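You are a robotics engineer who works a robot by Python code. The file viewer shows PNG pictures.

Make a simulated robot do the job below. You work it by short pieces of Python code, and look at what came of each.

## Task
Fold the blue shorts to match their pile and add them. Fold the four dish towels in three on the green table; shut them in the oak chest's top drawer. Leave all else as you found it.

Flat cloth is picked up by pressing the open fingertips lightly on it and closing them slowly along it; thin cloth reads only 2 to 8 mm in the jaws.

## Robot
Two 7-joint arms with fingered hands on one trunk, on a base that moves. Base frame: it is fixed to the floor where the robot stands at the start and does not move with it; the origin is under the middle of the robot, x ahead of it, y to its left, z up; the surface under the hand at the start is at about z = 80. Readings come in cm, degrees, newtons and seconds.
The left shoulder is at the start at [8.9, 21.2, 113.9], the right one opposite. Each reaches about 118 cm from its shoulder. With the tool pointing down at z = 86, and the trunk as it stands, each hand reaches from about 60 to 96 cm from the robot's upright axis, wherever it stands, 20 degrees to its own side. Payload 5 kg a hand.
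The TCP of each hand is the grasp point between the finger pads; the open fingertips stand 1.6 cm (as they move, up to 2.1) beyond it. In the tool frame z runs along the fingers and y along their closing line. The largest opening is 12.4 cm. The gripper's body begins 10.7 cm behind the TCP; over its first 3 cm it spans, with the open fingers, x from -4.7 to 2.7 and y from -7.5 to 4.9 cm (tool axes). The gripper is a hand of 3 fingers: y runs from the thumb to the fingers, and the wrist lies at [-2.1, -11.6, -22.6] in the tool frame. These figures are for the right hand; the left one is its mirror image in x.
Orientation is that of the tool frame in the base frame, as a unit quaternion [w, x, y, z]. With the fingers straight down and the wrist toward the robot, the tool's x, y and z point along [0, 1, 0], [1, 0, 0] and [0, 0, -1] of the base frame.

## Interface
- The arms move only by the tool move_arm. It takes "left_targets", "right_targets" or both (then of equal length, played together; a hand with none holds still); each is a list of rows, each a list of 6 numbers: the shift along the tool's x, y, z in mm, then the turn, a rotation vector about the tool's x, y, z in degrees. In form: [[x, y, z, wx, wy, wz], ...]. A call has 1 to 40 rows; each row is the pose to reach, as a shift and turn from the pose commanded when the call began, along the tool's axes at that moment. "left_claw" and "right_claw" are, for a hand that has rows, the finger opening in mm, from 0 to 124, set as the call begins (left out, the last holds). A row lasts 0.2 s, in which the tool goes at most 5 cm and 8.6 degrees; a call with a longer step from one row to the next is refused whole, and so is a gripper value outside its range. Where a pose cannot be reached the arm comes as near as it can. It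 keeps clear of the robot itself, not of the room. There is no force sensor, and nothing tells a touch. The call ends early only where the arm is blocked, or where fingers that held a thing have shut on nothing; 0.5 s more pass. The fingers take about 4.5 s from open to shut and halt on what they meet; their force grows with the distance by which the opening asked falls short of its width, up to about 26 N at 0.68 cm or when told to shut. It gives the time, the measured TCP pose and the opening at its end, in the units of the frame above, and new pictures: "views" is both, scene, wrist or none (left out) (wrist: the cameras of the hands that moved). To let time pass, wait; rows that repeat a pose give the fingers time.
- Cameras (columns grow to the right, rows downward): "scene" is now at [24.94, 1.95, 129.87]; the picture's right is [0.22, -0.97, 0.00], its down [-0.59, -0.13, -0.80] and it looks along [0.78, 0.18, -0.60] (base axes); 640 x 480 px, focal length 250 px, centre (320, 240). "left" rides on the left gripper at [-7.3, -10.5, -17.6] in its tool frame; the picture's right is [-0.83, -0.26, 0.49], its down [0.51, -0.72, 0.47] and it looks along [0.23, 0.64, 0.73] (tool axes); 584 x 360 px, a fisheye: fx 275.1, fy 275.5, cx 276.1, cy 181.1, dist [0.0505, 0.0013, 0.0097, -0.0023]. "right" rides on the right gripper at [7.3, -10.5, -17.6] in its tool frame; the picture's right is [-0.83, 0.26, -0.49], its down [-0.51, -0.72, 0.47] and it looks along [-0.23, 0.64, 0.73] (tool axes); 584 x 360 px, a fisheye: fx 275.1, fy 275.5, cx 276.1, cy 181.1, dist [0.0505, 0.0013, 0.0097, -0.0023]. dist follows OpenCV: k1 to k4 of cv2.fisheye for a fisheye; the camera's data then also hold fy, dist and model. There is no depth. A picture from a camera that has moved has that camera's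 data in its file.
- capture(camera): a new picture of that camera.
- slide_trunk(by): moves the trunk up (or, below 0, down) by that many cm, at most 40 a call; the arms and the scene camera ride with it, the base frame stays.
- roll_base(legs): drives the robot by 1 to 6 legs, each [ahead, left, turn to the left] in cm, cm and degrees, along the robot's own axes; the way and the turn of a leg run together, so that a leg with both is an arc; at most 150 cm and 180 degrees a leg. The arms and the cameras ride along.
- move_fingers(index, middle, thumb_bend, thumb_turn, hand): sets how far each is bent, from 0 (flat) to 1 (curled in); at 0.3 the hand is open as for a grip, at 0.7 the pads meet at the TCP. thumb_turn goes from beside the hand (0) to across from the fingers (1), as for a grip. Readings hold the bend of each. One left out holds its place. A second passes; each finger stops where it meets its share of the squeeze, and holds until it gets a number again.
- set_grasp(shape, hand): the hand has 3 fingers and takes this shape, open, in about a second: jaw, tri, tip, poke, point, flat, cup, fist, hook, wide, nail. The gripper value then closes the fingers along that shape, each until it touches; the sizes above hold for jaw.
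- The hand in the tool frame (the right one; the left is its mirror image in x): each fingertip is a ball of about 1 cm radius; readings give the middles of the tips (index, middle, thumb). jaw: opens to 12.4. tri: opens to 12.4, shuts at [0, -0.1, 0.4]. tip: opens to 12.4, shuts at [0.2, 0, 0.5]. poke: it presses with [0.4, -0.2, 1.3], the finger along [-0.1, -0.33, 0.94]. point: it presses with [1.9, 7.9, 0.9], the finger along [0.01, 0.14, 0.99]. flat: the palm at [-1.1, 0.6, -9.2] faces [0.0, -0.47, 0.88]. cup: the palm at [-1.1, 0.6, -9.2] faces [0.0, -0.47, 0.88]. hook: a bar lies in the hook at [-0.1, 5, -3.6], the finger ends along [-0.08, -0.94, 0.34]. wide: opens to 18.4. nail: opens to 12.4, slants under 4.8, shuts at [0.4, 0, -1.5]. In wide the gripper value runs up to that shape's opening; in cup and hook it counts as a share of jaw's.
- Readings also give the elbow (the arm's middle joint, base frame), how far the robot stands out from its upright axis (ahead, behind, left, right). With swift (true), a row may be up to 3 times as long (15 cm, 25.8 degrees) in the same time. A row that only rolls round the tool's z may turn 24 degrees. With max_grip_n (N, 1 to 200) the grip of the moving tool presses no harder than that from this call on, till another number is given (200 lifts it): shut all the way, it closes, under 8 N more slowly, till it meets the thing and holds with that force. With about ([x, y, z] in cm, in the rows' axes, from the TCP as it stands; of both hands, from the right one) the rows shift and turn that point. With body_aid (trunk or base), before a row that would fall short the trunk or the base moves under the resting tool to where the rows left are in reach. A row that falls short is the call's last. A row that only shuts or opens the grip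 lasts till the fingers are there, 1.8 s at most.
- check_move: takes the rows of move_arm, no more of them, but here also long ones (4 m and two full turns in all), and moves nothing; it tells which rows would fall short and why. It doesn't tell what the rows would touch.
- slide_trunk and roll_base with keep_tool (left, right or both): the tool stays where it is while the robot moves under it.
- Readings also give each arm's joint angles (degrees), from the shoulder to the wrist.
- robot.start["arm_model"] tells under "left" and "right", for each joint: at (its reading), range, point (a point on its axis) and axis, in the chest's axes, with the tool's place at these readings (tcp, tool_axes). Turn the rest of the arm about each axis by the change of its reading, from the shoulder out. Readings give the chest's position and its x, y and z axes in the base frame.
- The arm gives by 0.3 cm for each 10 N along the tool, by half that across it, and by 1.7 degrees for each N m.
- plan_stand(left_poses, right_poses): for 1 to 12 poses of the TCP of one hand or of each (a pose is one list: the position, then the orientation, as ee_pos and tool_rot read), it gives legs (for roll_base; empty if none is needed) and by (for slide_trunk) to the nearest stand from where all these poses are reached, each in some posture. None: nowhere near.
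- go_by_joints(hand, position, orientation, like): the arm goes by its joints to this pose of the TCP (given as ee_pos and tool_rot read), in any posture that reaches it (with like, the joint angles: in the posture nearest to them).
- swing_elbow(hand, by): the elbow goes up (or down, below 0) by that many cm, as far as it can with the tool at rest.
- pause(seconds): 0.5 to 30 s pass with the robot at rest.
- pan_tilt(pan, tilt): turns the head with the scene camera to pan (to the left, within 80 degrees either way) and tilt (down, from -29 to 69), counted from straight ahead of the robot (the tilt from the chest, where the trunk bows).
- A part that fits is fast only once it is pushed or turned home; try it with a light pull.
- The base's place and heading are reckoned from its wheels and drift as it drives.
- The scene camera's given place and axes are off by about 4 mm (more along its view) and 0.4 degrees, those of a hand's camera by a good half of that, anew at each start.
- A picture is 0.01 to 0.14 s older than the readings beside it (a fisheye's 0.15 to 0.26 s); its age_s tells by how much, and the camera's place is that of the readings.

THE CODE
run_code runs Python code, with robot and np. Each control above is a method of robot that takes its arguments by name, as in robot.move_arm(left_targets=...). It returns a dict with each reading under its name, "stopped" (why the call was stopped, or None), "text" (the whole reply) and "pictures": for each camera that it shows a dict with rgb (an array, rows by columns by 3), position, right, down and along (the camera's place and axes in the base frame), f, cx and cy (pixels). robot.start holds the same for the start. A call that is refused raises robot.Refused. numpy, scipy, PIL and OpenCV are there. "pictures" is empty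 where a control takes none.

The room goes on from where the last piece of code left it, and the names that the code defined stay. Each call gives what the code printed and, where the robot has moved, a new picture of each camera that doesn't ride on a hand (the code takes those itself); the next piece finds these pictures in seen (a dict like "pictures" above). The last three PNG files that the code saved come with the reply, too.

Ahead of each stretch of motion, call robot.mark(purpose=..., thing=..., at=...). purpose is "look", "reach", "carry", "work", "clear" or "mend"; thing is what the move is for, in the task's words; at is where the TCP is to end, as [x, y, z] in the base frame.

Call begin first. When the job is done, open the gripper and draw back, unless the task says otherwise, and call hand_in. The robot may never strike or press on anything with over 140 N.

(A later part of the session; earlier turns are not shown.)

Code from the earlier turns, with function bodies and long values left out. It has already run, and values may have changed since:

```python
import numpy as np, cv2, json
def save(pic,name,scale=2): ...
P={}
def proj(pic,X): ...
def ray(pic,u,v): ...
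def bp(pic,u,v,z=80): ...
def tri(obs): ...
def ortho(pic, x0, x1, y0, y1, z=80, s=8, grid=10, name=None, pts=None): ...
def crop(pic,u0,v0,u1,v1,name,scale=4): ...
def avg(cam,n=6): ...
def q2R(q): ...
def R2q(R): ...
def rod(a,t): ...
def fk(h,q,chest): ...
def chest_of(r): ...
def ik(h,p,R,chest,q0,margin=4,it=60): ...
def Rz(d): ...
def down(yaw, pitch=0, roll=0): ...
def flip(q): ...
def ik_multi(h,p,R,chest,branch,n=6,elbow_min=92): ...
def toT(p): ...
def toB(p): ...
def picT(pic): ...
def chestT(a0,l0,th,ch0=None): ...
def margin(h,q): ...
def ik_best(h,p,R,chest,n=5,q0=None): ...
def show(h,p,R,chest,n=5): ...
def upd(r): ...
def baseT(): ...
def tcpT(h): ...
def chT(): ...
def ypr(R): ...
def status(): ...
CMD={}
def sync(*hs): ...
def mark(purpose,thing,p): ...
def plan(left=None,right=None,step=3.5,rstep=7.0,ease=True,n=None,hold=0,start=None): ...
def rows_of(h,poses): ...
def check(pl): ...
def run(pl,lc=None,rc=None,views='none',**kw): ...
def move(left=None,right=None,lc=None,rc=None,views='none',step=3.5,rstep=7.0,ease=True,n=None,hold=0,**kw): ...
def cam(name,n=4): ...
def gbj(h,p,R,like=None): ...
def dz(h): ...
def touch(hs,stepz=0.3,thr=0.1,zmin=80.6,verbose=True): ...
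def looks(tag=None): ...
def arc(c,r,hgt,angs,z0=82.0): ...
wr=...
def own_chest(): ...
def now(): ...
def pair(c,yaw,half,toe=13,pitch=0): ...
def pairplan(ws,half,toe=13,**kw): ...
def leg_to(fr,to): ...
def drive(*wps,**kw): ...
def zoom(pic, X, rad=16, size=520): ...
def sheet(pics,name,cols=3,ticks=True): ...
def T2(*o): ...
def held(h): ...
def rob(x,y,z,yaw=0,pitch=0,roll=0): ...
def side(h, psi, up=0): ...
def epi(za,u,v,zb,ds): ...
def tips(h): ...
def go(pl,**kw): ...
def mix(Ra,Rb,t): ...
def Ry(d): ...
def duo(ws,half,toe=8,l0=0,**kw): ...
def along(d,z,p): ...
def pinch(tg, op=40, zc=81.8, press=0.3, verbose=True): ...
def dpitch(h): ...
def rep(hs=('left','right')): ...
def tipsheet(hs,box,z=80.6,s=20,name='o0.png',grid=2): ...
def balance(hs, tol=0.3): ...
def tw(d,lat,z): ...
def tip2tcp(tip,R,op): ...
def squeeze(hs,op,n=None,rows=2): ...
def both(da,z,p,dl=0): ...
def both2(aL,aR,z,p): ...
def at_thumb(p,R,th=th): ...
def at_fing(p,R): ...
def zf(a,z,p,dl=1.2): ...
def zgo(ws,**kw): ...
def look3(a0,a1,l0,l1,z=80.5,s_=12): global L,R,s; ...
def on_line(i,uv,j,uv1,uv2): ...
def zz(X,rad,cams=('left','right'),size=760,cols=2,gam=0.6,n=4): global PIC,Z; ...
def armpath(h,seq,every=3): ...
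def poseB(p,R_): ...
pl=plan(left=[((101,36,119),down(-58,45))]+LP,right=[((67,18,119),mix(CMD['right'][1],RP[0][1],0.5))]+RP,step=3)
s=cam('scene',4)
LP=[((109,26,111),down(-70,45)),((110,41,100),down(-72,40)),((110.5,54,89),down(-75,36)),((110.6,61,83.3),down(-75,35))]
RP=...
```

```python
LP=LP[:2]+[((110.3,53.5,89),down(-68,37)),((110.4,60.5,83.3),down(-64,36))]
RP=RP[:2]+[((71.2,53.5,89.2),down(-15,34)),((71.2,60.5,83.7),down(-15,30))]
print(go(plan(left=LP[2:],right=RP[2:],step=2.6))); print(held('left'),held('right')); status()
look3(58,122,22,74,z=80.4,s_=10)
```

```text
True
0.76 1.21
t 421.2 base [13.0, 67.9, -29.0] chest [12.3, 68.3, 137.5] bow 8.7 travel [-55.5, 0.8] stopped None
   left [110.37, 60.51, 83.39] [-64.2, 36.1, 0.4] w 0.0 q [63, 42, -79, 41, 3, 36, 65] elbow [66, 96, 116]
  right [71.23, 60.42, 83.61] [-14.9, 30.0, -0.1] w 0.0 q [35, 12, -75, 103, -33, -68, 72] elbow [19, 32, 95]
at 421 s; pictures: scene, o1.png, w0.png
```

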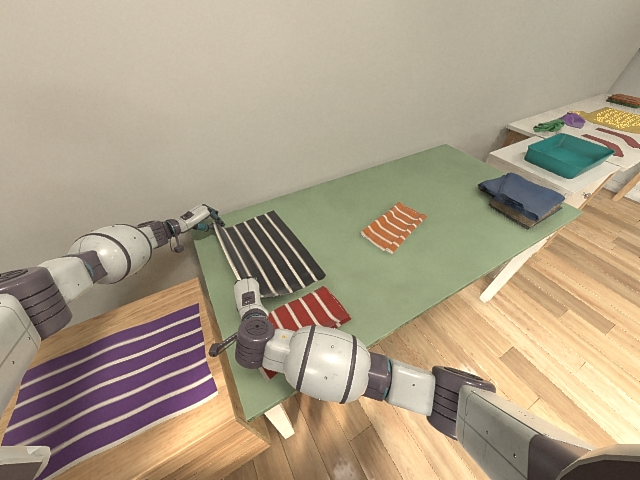

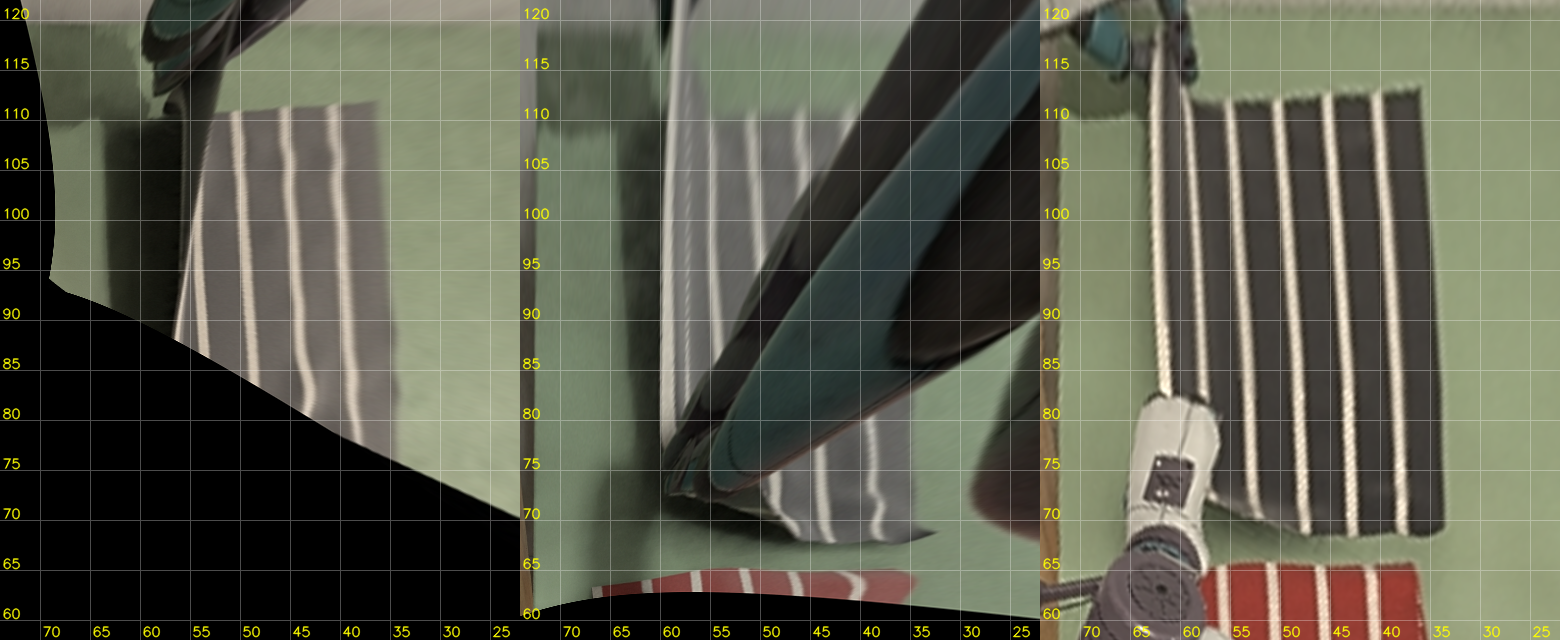

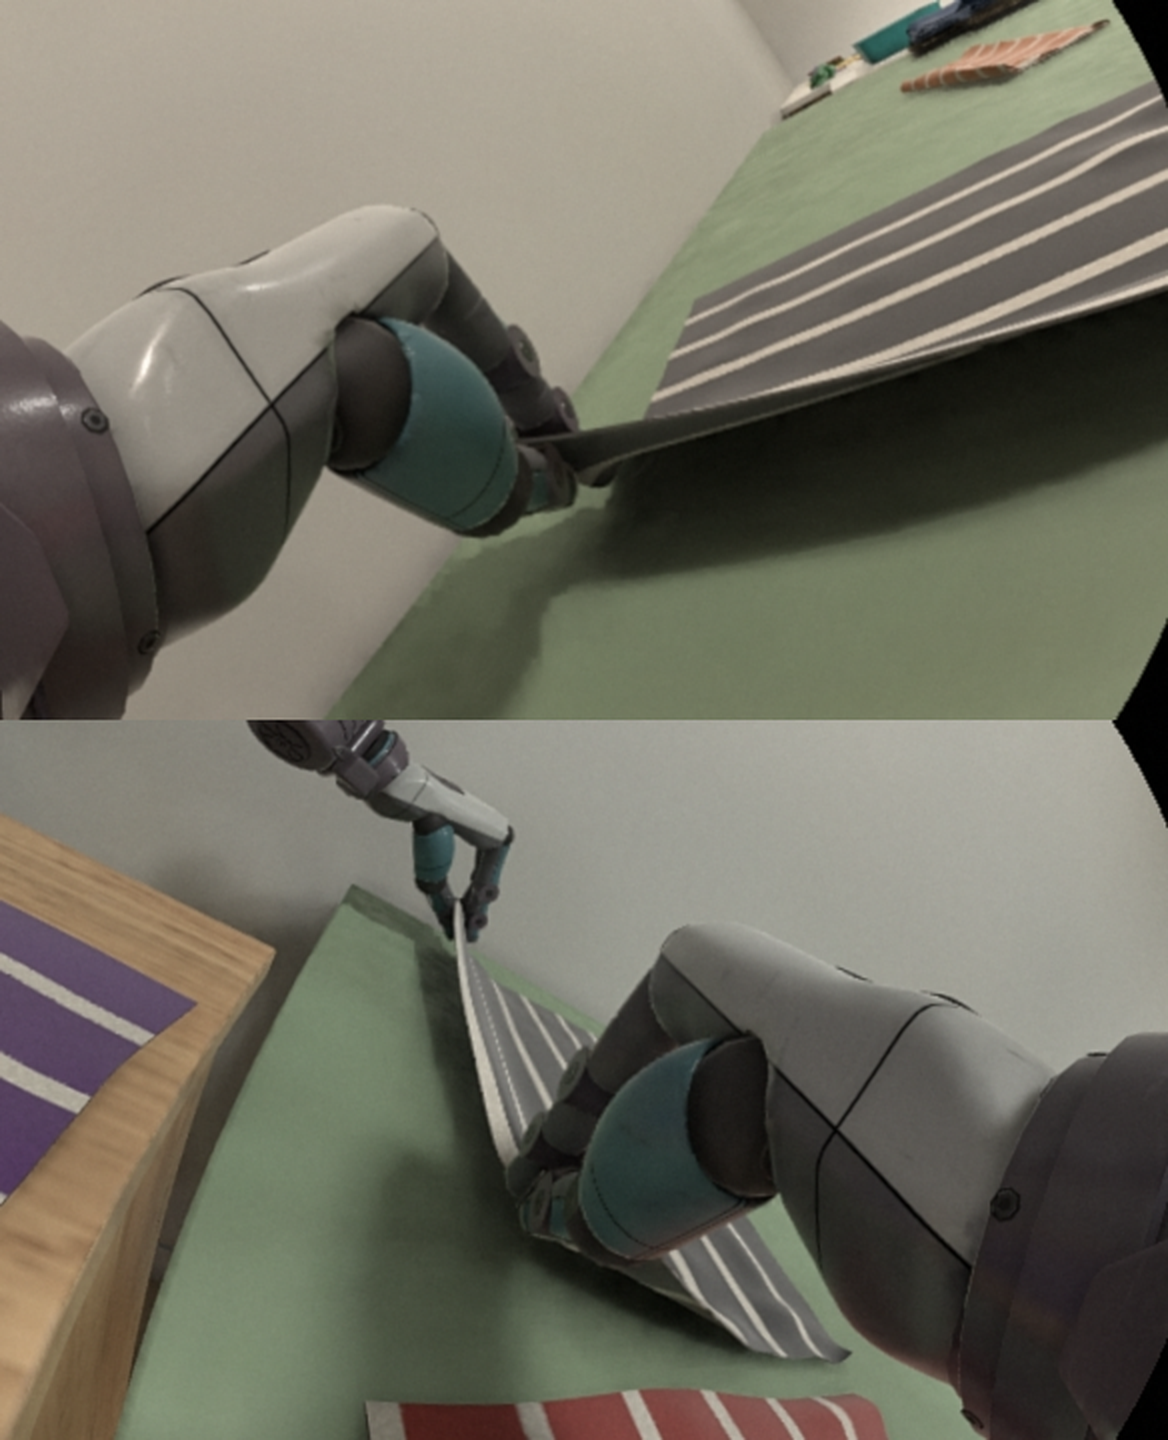

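```python
mark('clear','black dish towel',(93,37,93))
squeeze(('left','right'),24,rows=1); sync()
pL,RL=CMD['left']; pR,RR=CMD['right']
print(go(plan(left=[(pL-RL[:,2]*4.5,RL),(pL+[-5,2,11],down(-55,22)),rob(82,11.6,93,-2,0)],right=[(pR-RR[:,2]*4.5,RR),(pR+[-1,-4,11],down(-18,20)),rob(82,-11.6,93,2,0)],step=3.5),lc=40,rc=40))
mark('reach','black dish towel',(94,61,93))
drive((12,49,2)); status()
look3(58,122,26,72,z=80.3,s_=11)
```

```text
True
t 429.4 base [11.6, 49.1, 1.7] chest [11.0, 49.1, 137.5] bow 8.8 travel [-55.5, 0.8] stopped None
   left [93.45, 63.39, 93.15] [-0.0, -0.1, -0.5] w 3.88 q [103, 30, -125, 85, 54, -41, 80] elbow [55, 92, 139]
  right [94.2, 40.18, 93.15] [3.8, 0.3, 0.0] w 3.78 q [55, 25, -46, 84, 25, -73, 37] elbow [48, 11, 108]
at 429 s; pictures: scene, o1.png, w0.png
```

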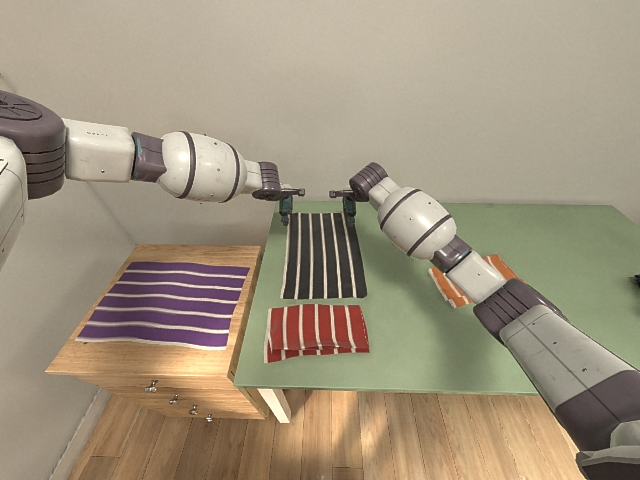

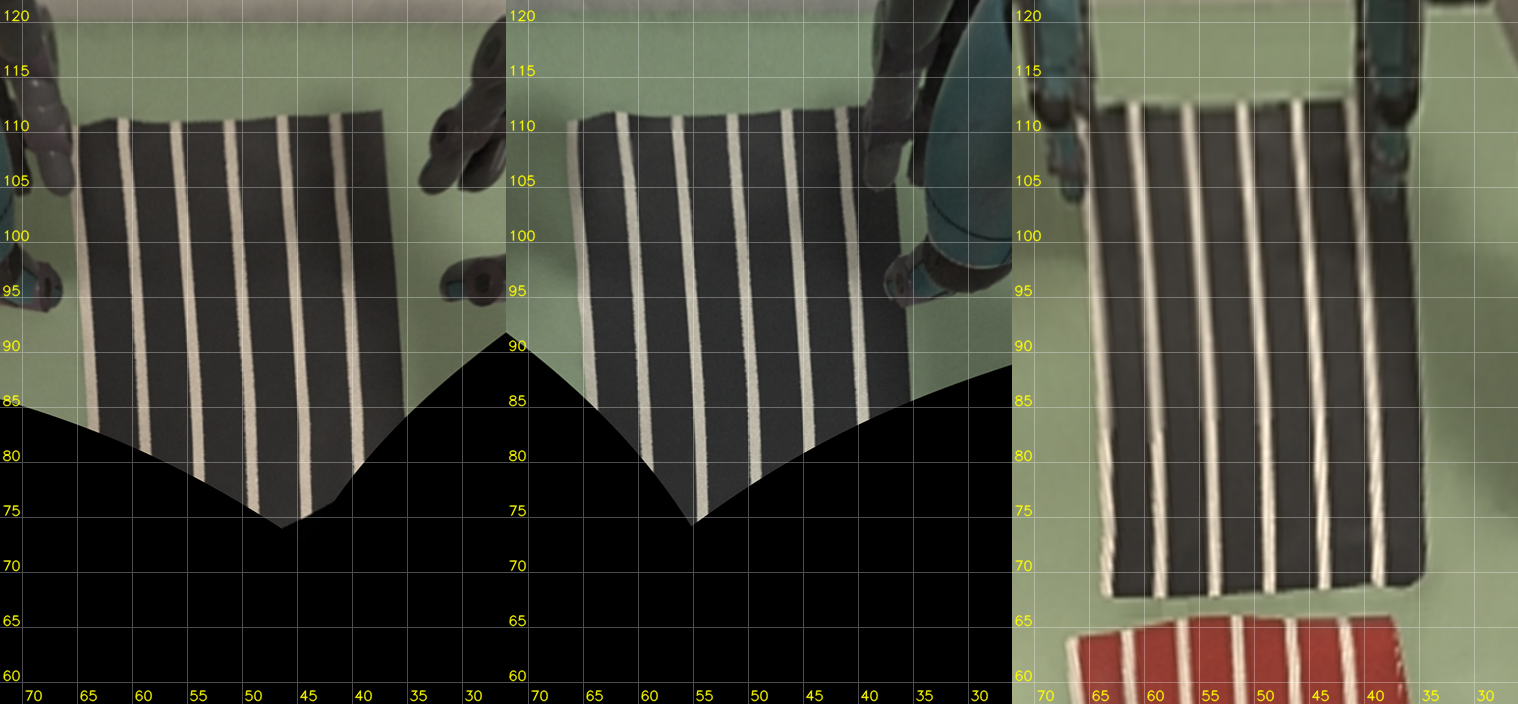

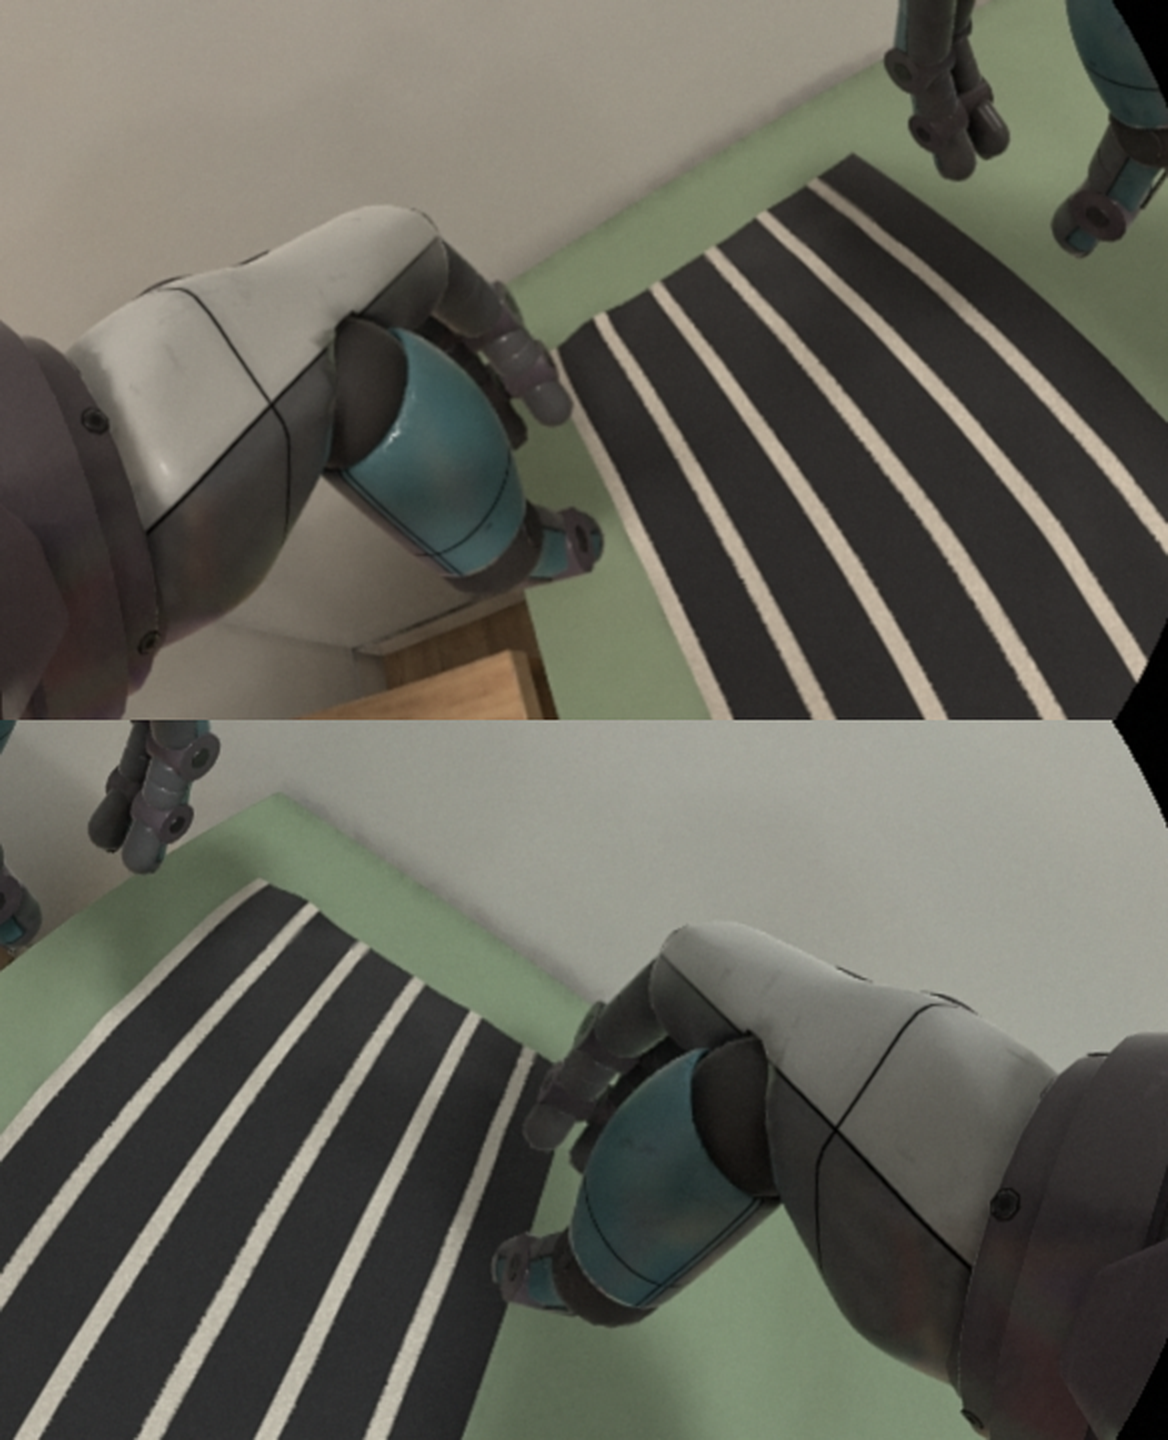

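```python
gl=np.array([96.0,61.9,81.25]); gr=np.array([97.3,39.1,81.5])
RL=down(1,0.0); RR=down(4.5,0.0)
mark('reach','black dish towel',gl)
print(go(plan(left=[(gl+[-0.5,0,3.5],RL),(gl+[0,0,0.8],RL),(gl,RL)],right=[(gr+[-0.5,0,3.5],RR),(gr+[0,0,0.8],RR),(gr,RR)],step=2.5),lc=40,rc=40)); rep(); print(tips('left'),tips('right'))
```

```text
dev left [-0.02 -0.06  0.36]
  dev right [ 0.05 -0.02  0.47]
True
    left z 81.61 dz 0.36 dpitch 0.16 w 3.90 tips y,z [(2.89, 0.62), (2.97, 0.47), (-2.94, 0.29)]
    right z 81.97 dz 0.47 dpitch 0.35 w 3.84 tips y,z [(3.02, 0.52), (2.94, 0.51), (-3.02, 0.31)]
[[98.87958891 61.09104447 80.9984008 ]
 [98.92925152 63.51190215 81.14767147]
 [93.04035636 61.72904586 81.31179748]] [[100.30431892  40.13850183  81.46982655]
 [100.3966497   37.80894235  81.47508466]
 [ 94.34028904  38.87403122  81.64176145]]
at 431 s; pictures: scene
```

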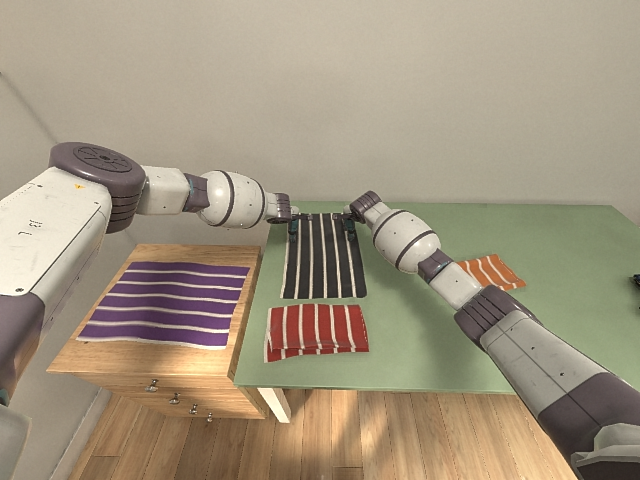

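```python
mark('work','black dish towel',gl)
squeeze(('left','right'),20,6); rep()
L=cam('left',2); R=cam('right',2); wr(L,R,'w0.png')
```

```text
dev left [-0.01 -0.13  0.28]
  dev right [0.   0.02 0.34]
    left z 81.53 dz 0.28 dpitch 0.16 w 1.89 tips y,z [(1.4, 0.33), (1.67, 0.44), (-1.69, 0.15)]
    right z 81.84 dz 0.34 dpitch 0.19 w 2.07 tips y,z [(1.34, 0.25), (1.68, 0.34), (-1.67, 0.24)]
at 433 s; pictures: scene, w0.png
```

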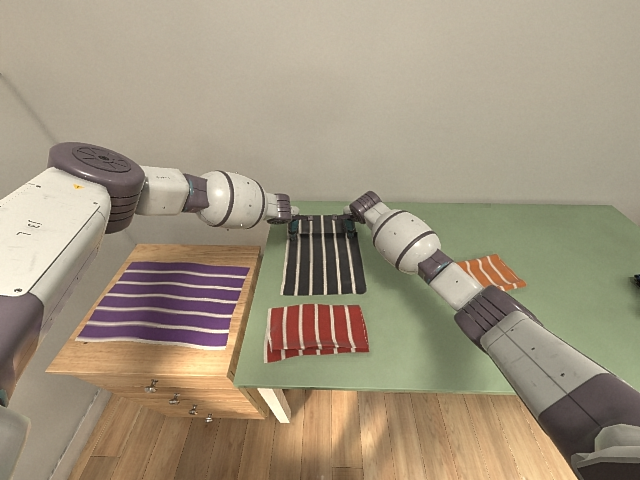

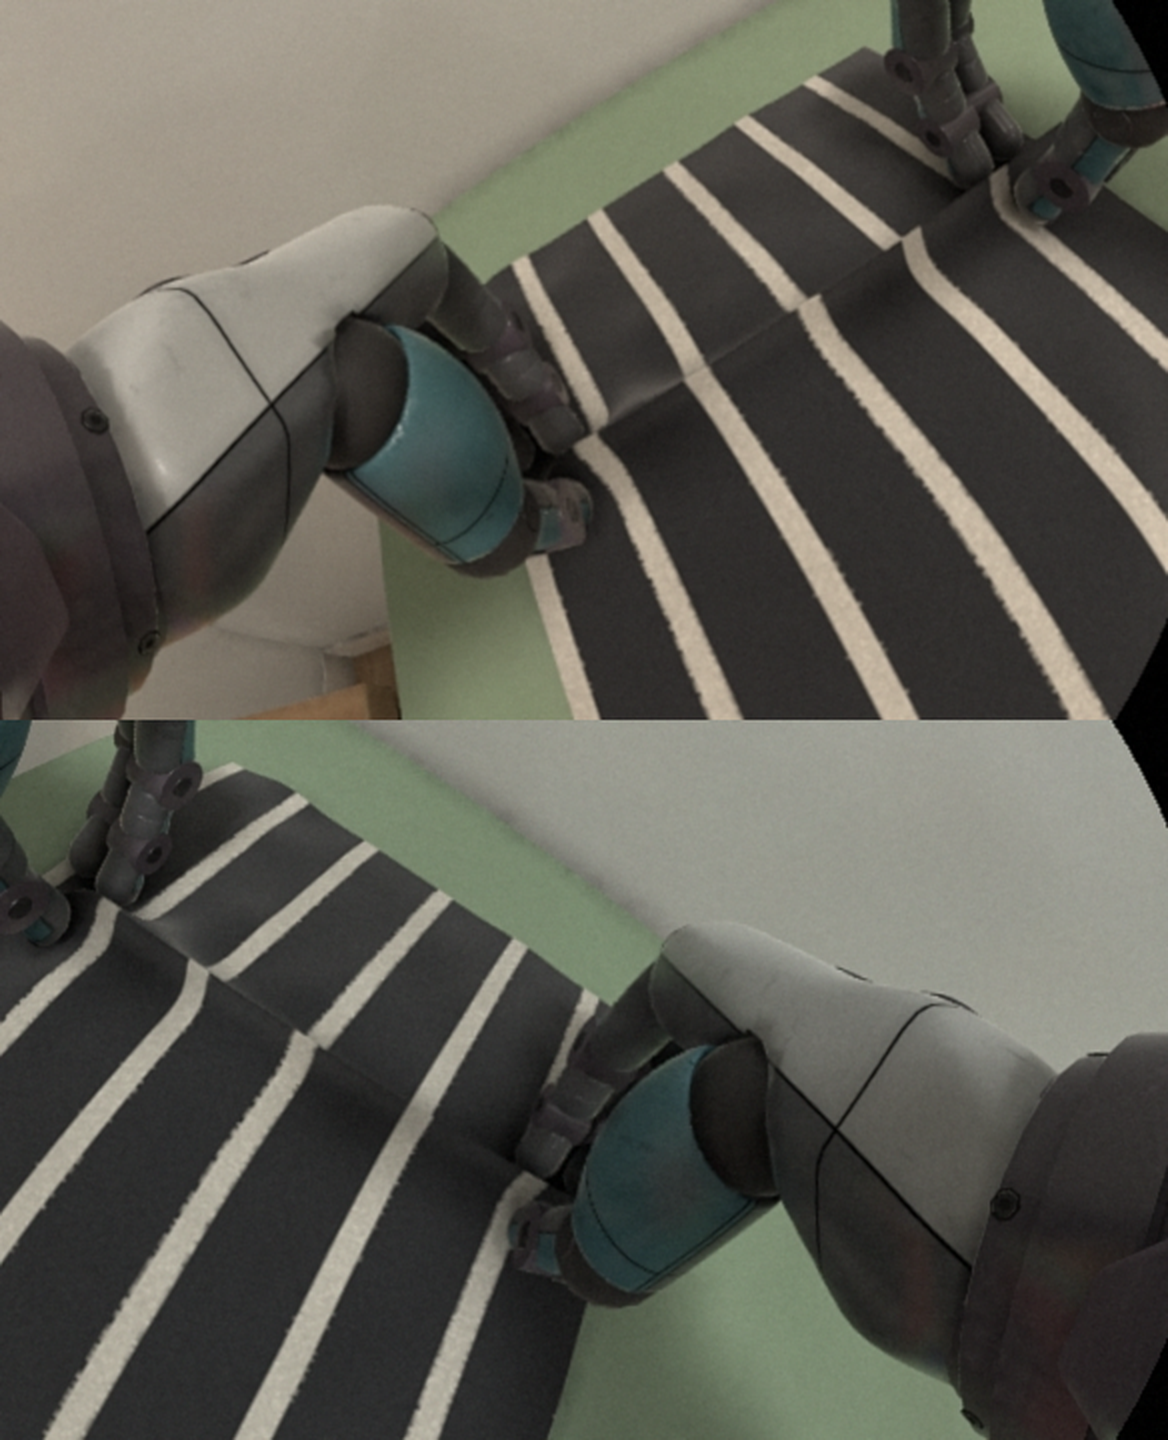

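```python
squeeze(('left','right'),0,200); print(held('left'),held('right'))
AX=np.array([np.cos(np.radians(2.7)),np.sin(np.radians(2.7)),0])
def zf(d,z,p,dl=0,dL=0): return (gl*[1,1,0]+AX*(d+dL)+[0,dl,z],down(1,p)),(gr*[1,1,0]+AX*d+[0,dl,z+0.2],down(4.5,p))
print(zgo([(-0.7,87,0),(-2.5,95.8,3)],step=2.6)); print(held('left'),held('right'))
look3(58,102,26,72,z=80.3,s_=11)
```

```text
dev left [ 0.04 -0.15  0.26]
  dev right [0.08 0.   0.32]
1.69 1.83
True
1.54 1.58
at 436 s; pictures: scene, o1.png, w0.png
```

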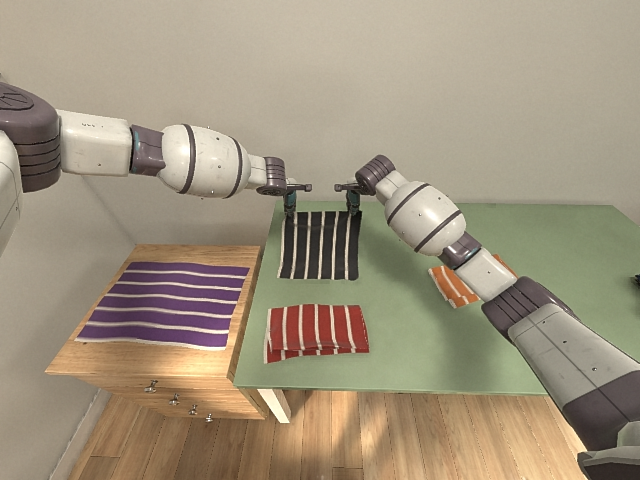

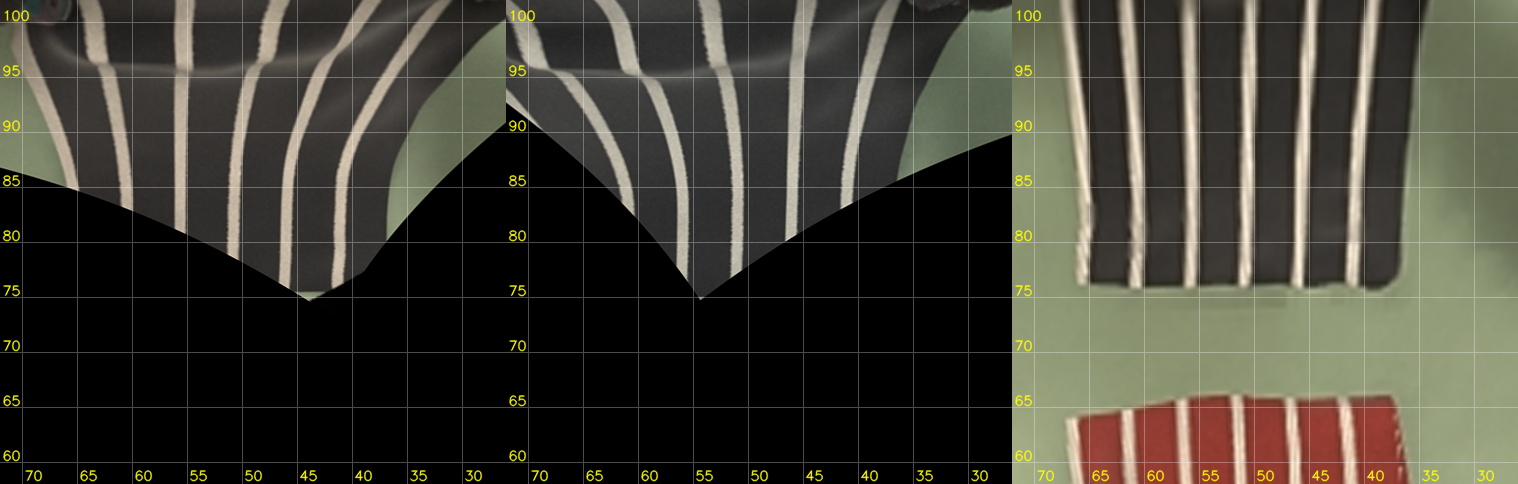

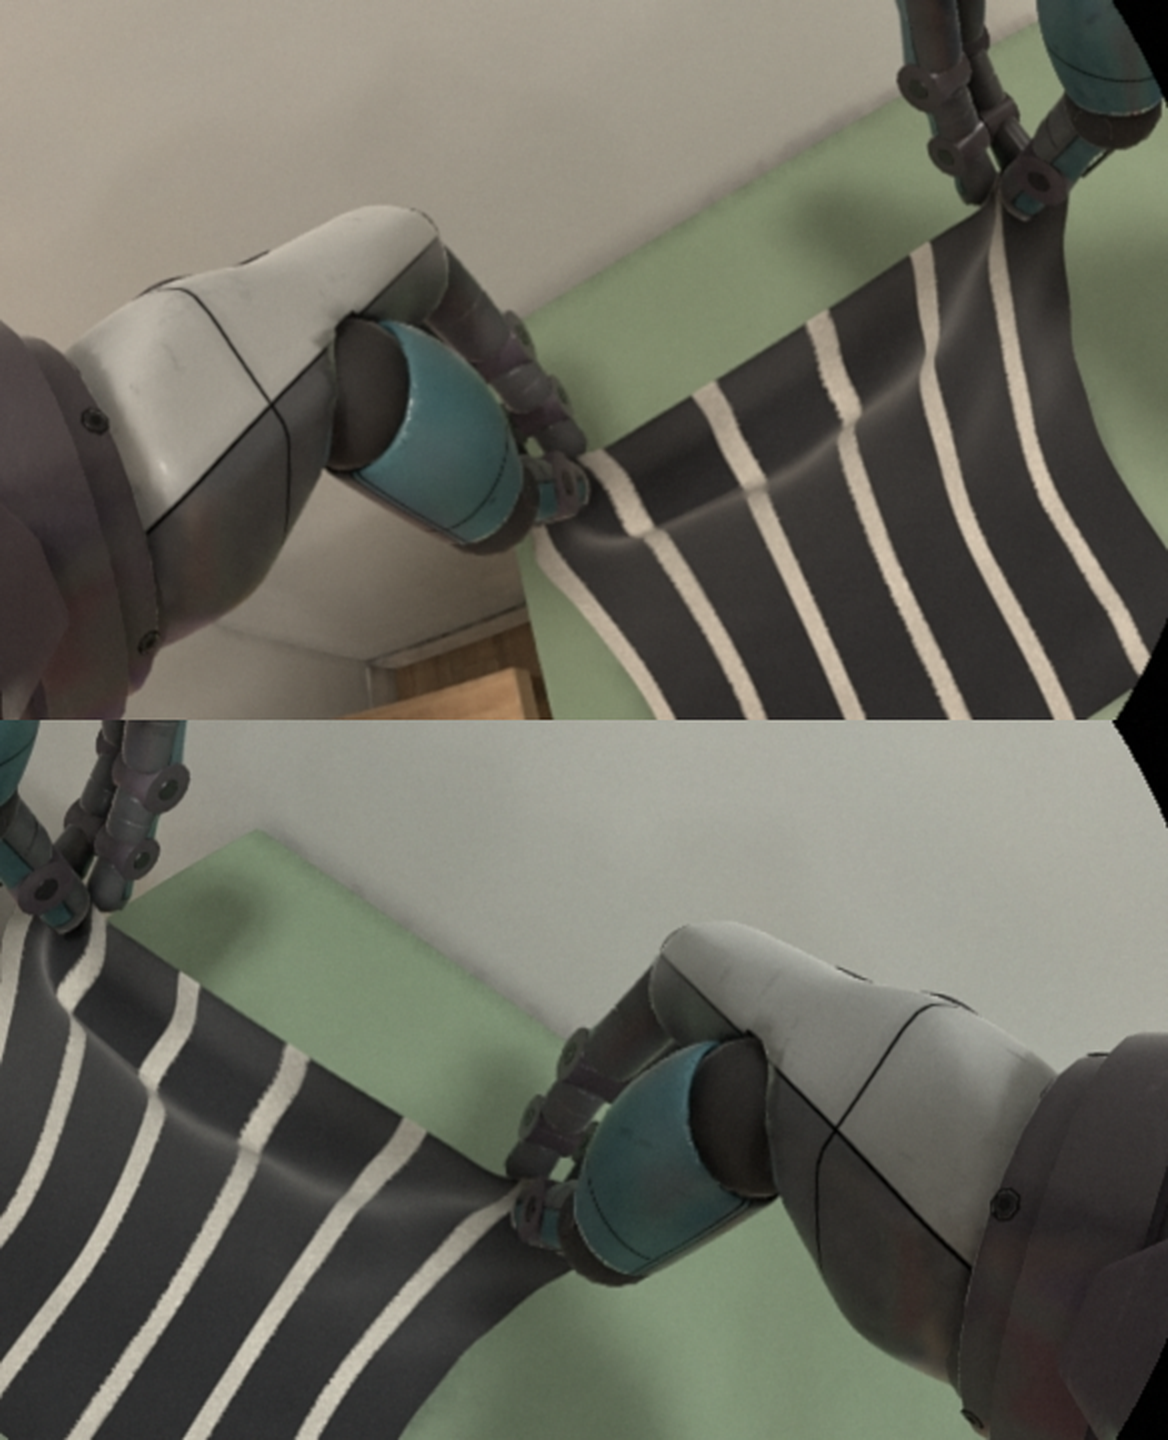

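```python
def zf(d,z,p,k=1): return (np.array([75.3+d-0.5*k,62.6,z-0.4*k]),down(0,p)),(np.array([75.3+d+0.3*k,39.9,z+0.2+0.2*k]),down(3,p))
mark('work','black dish towel',(76,62.6,83.4))
W=[(14.6,95.0,8),(10.4,91.1,18,0.8),(6.3,87.3,28,0.6),(3.0,84.9,34,0.4),(1.0,83.4,36,0.2)]
WW=[zf(*w) for w in W]; pl=plan(left=[w[0] for w in WW],right=[w[1] for w in WW],step=1.9); armpath('right',pl['right'],6)
print(go(pl)); print(held('left'),held('right'))
look3(62,102,28,72,z=80.5,s_=12)
```

```text
right 0 e 0.0 [55, 27, -45, 88, 25, -73, 38] elbow [47, 9, 108] wrist [81, 36, 118]
right 6 e 0.0 [40, 32, -46, 105, 3, -65, 52] elbow [38, 5, 103] wrist [68, 37, 109]
right 12 e 0.0 [21, 33, -45, 110, -31, -51, 69] elbow [26, 4, 97] wrist [56, 37, 97]
right 14 e 0.0 [19, 33, -45, 110, -36, -49, 72] elbow [24, 4, 97] wrist [54, 37, 95]
True
1.54 1.6
at 440 s; pictures: scene, o1.png, w0.png
```

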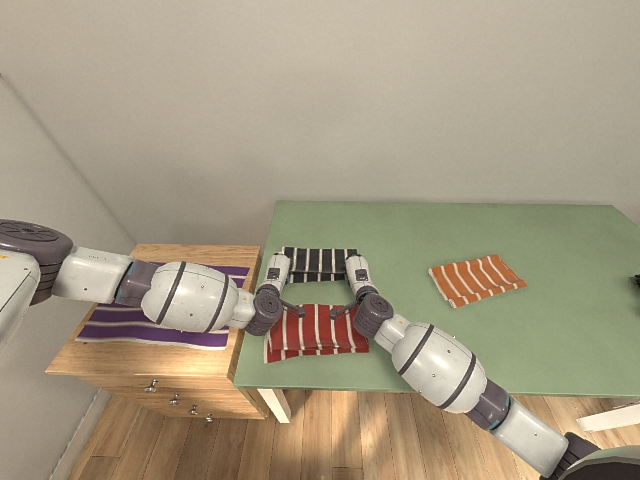

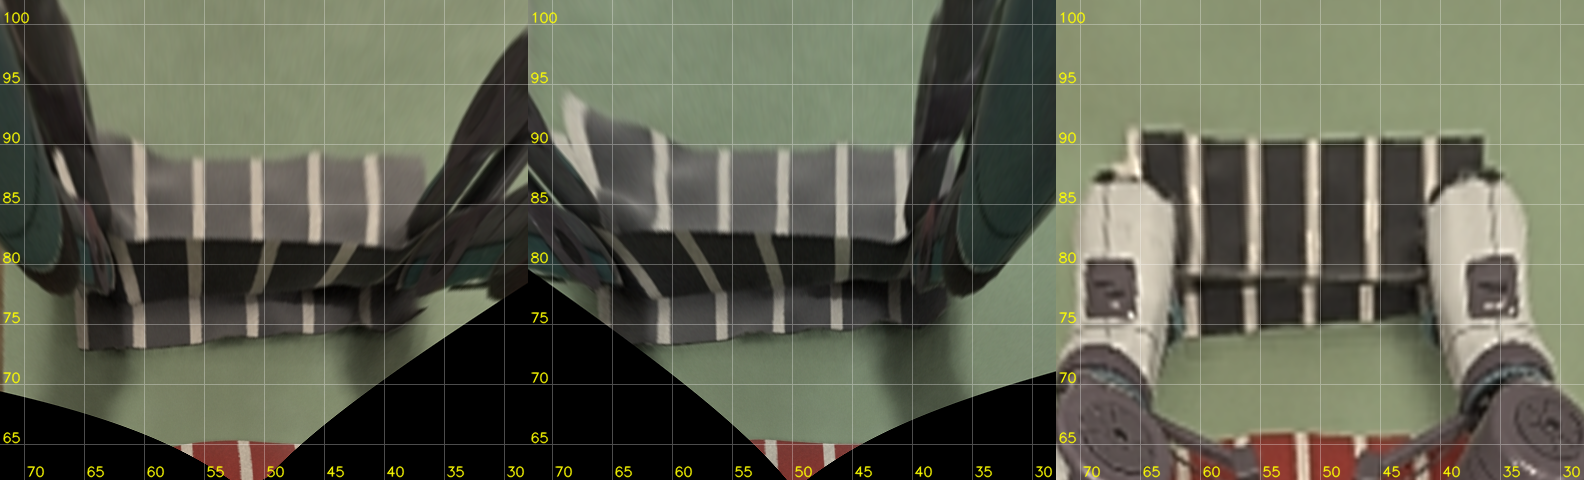

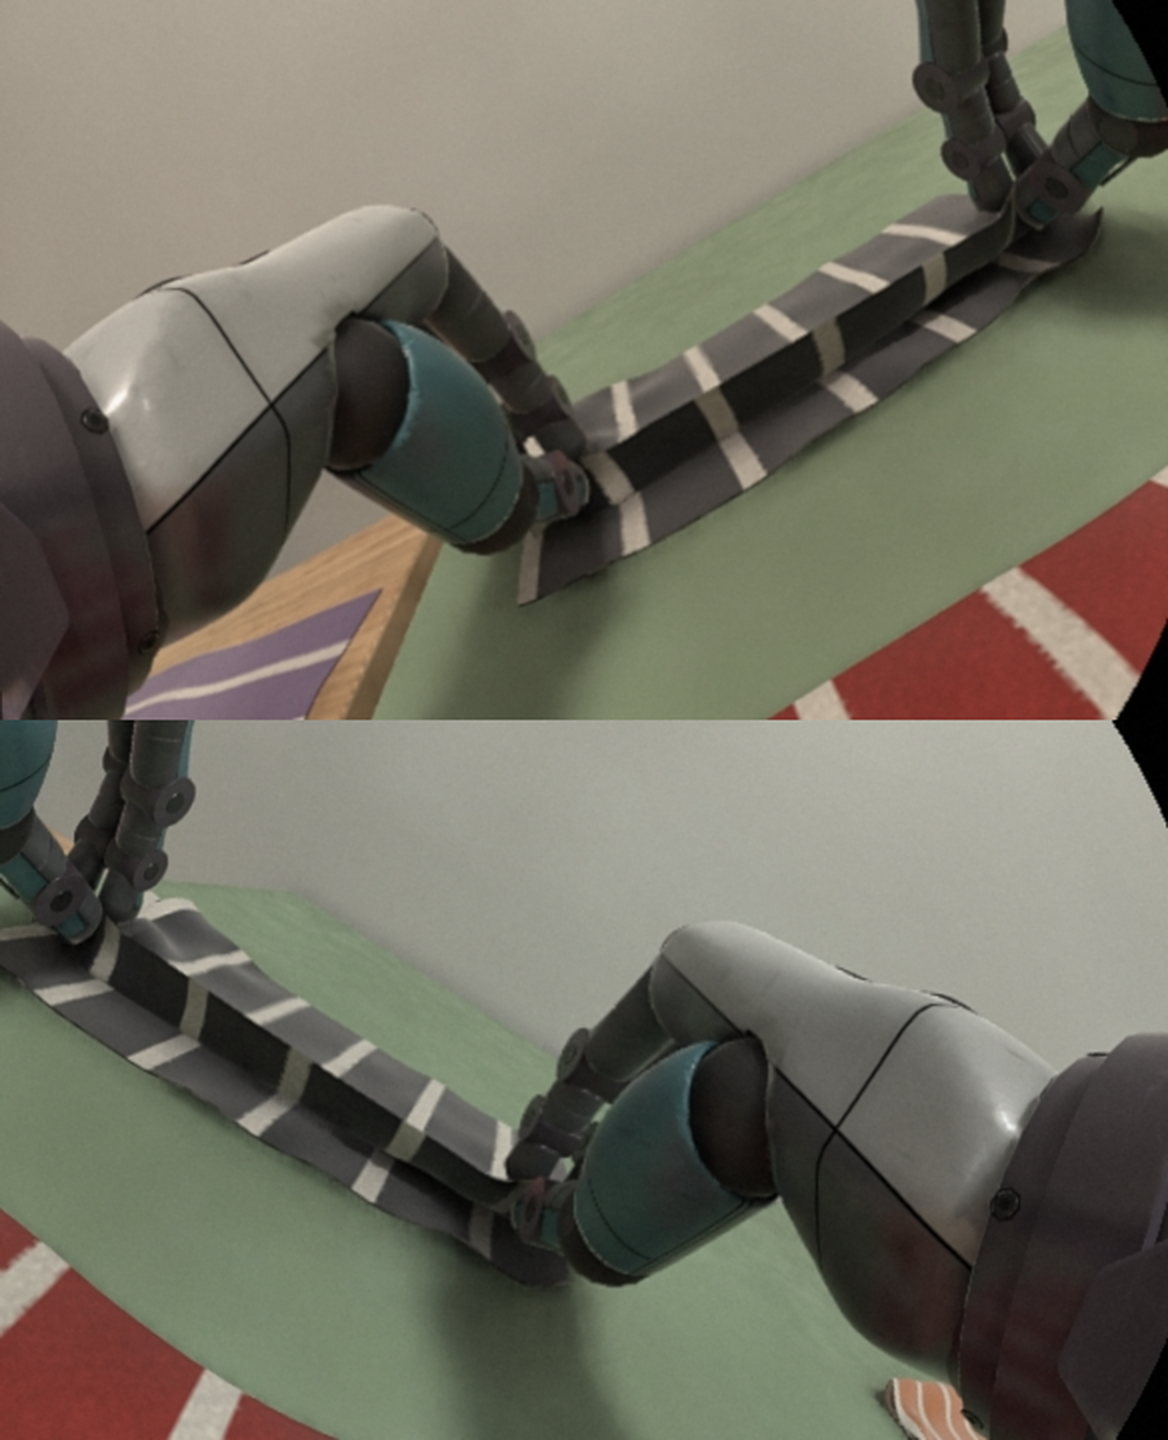

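```python
mark('clear','black dish towel',(76,62.6,97))
squeeze(('left','right'),22,rows=1); sync()
pL,RL=CMD['left']; pR,RR=CMD['right']
print(go(plan(left=[(pL-RL[:,2]*4,RL),(pL+[0,0,14],down(0,10))],right=[(pR-RR[:,2]*4,RR),(pR+[0,0,14],down(3,10))],step=2.5),lc=40,rc=40))
look3(62,102,28,72,z=80.7,s_=13)
s=cam('scene',6); P['chest1']=s; save(s,'s0.png',2)
```

```text
True
at 444 s; pictures: scene, o1.png, w0.png, s0.png
```

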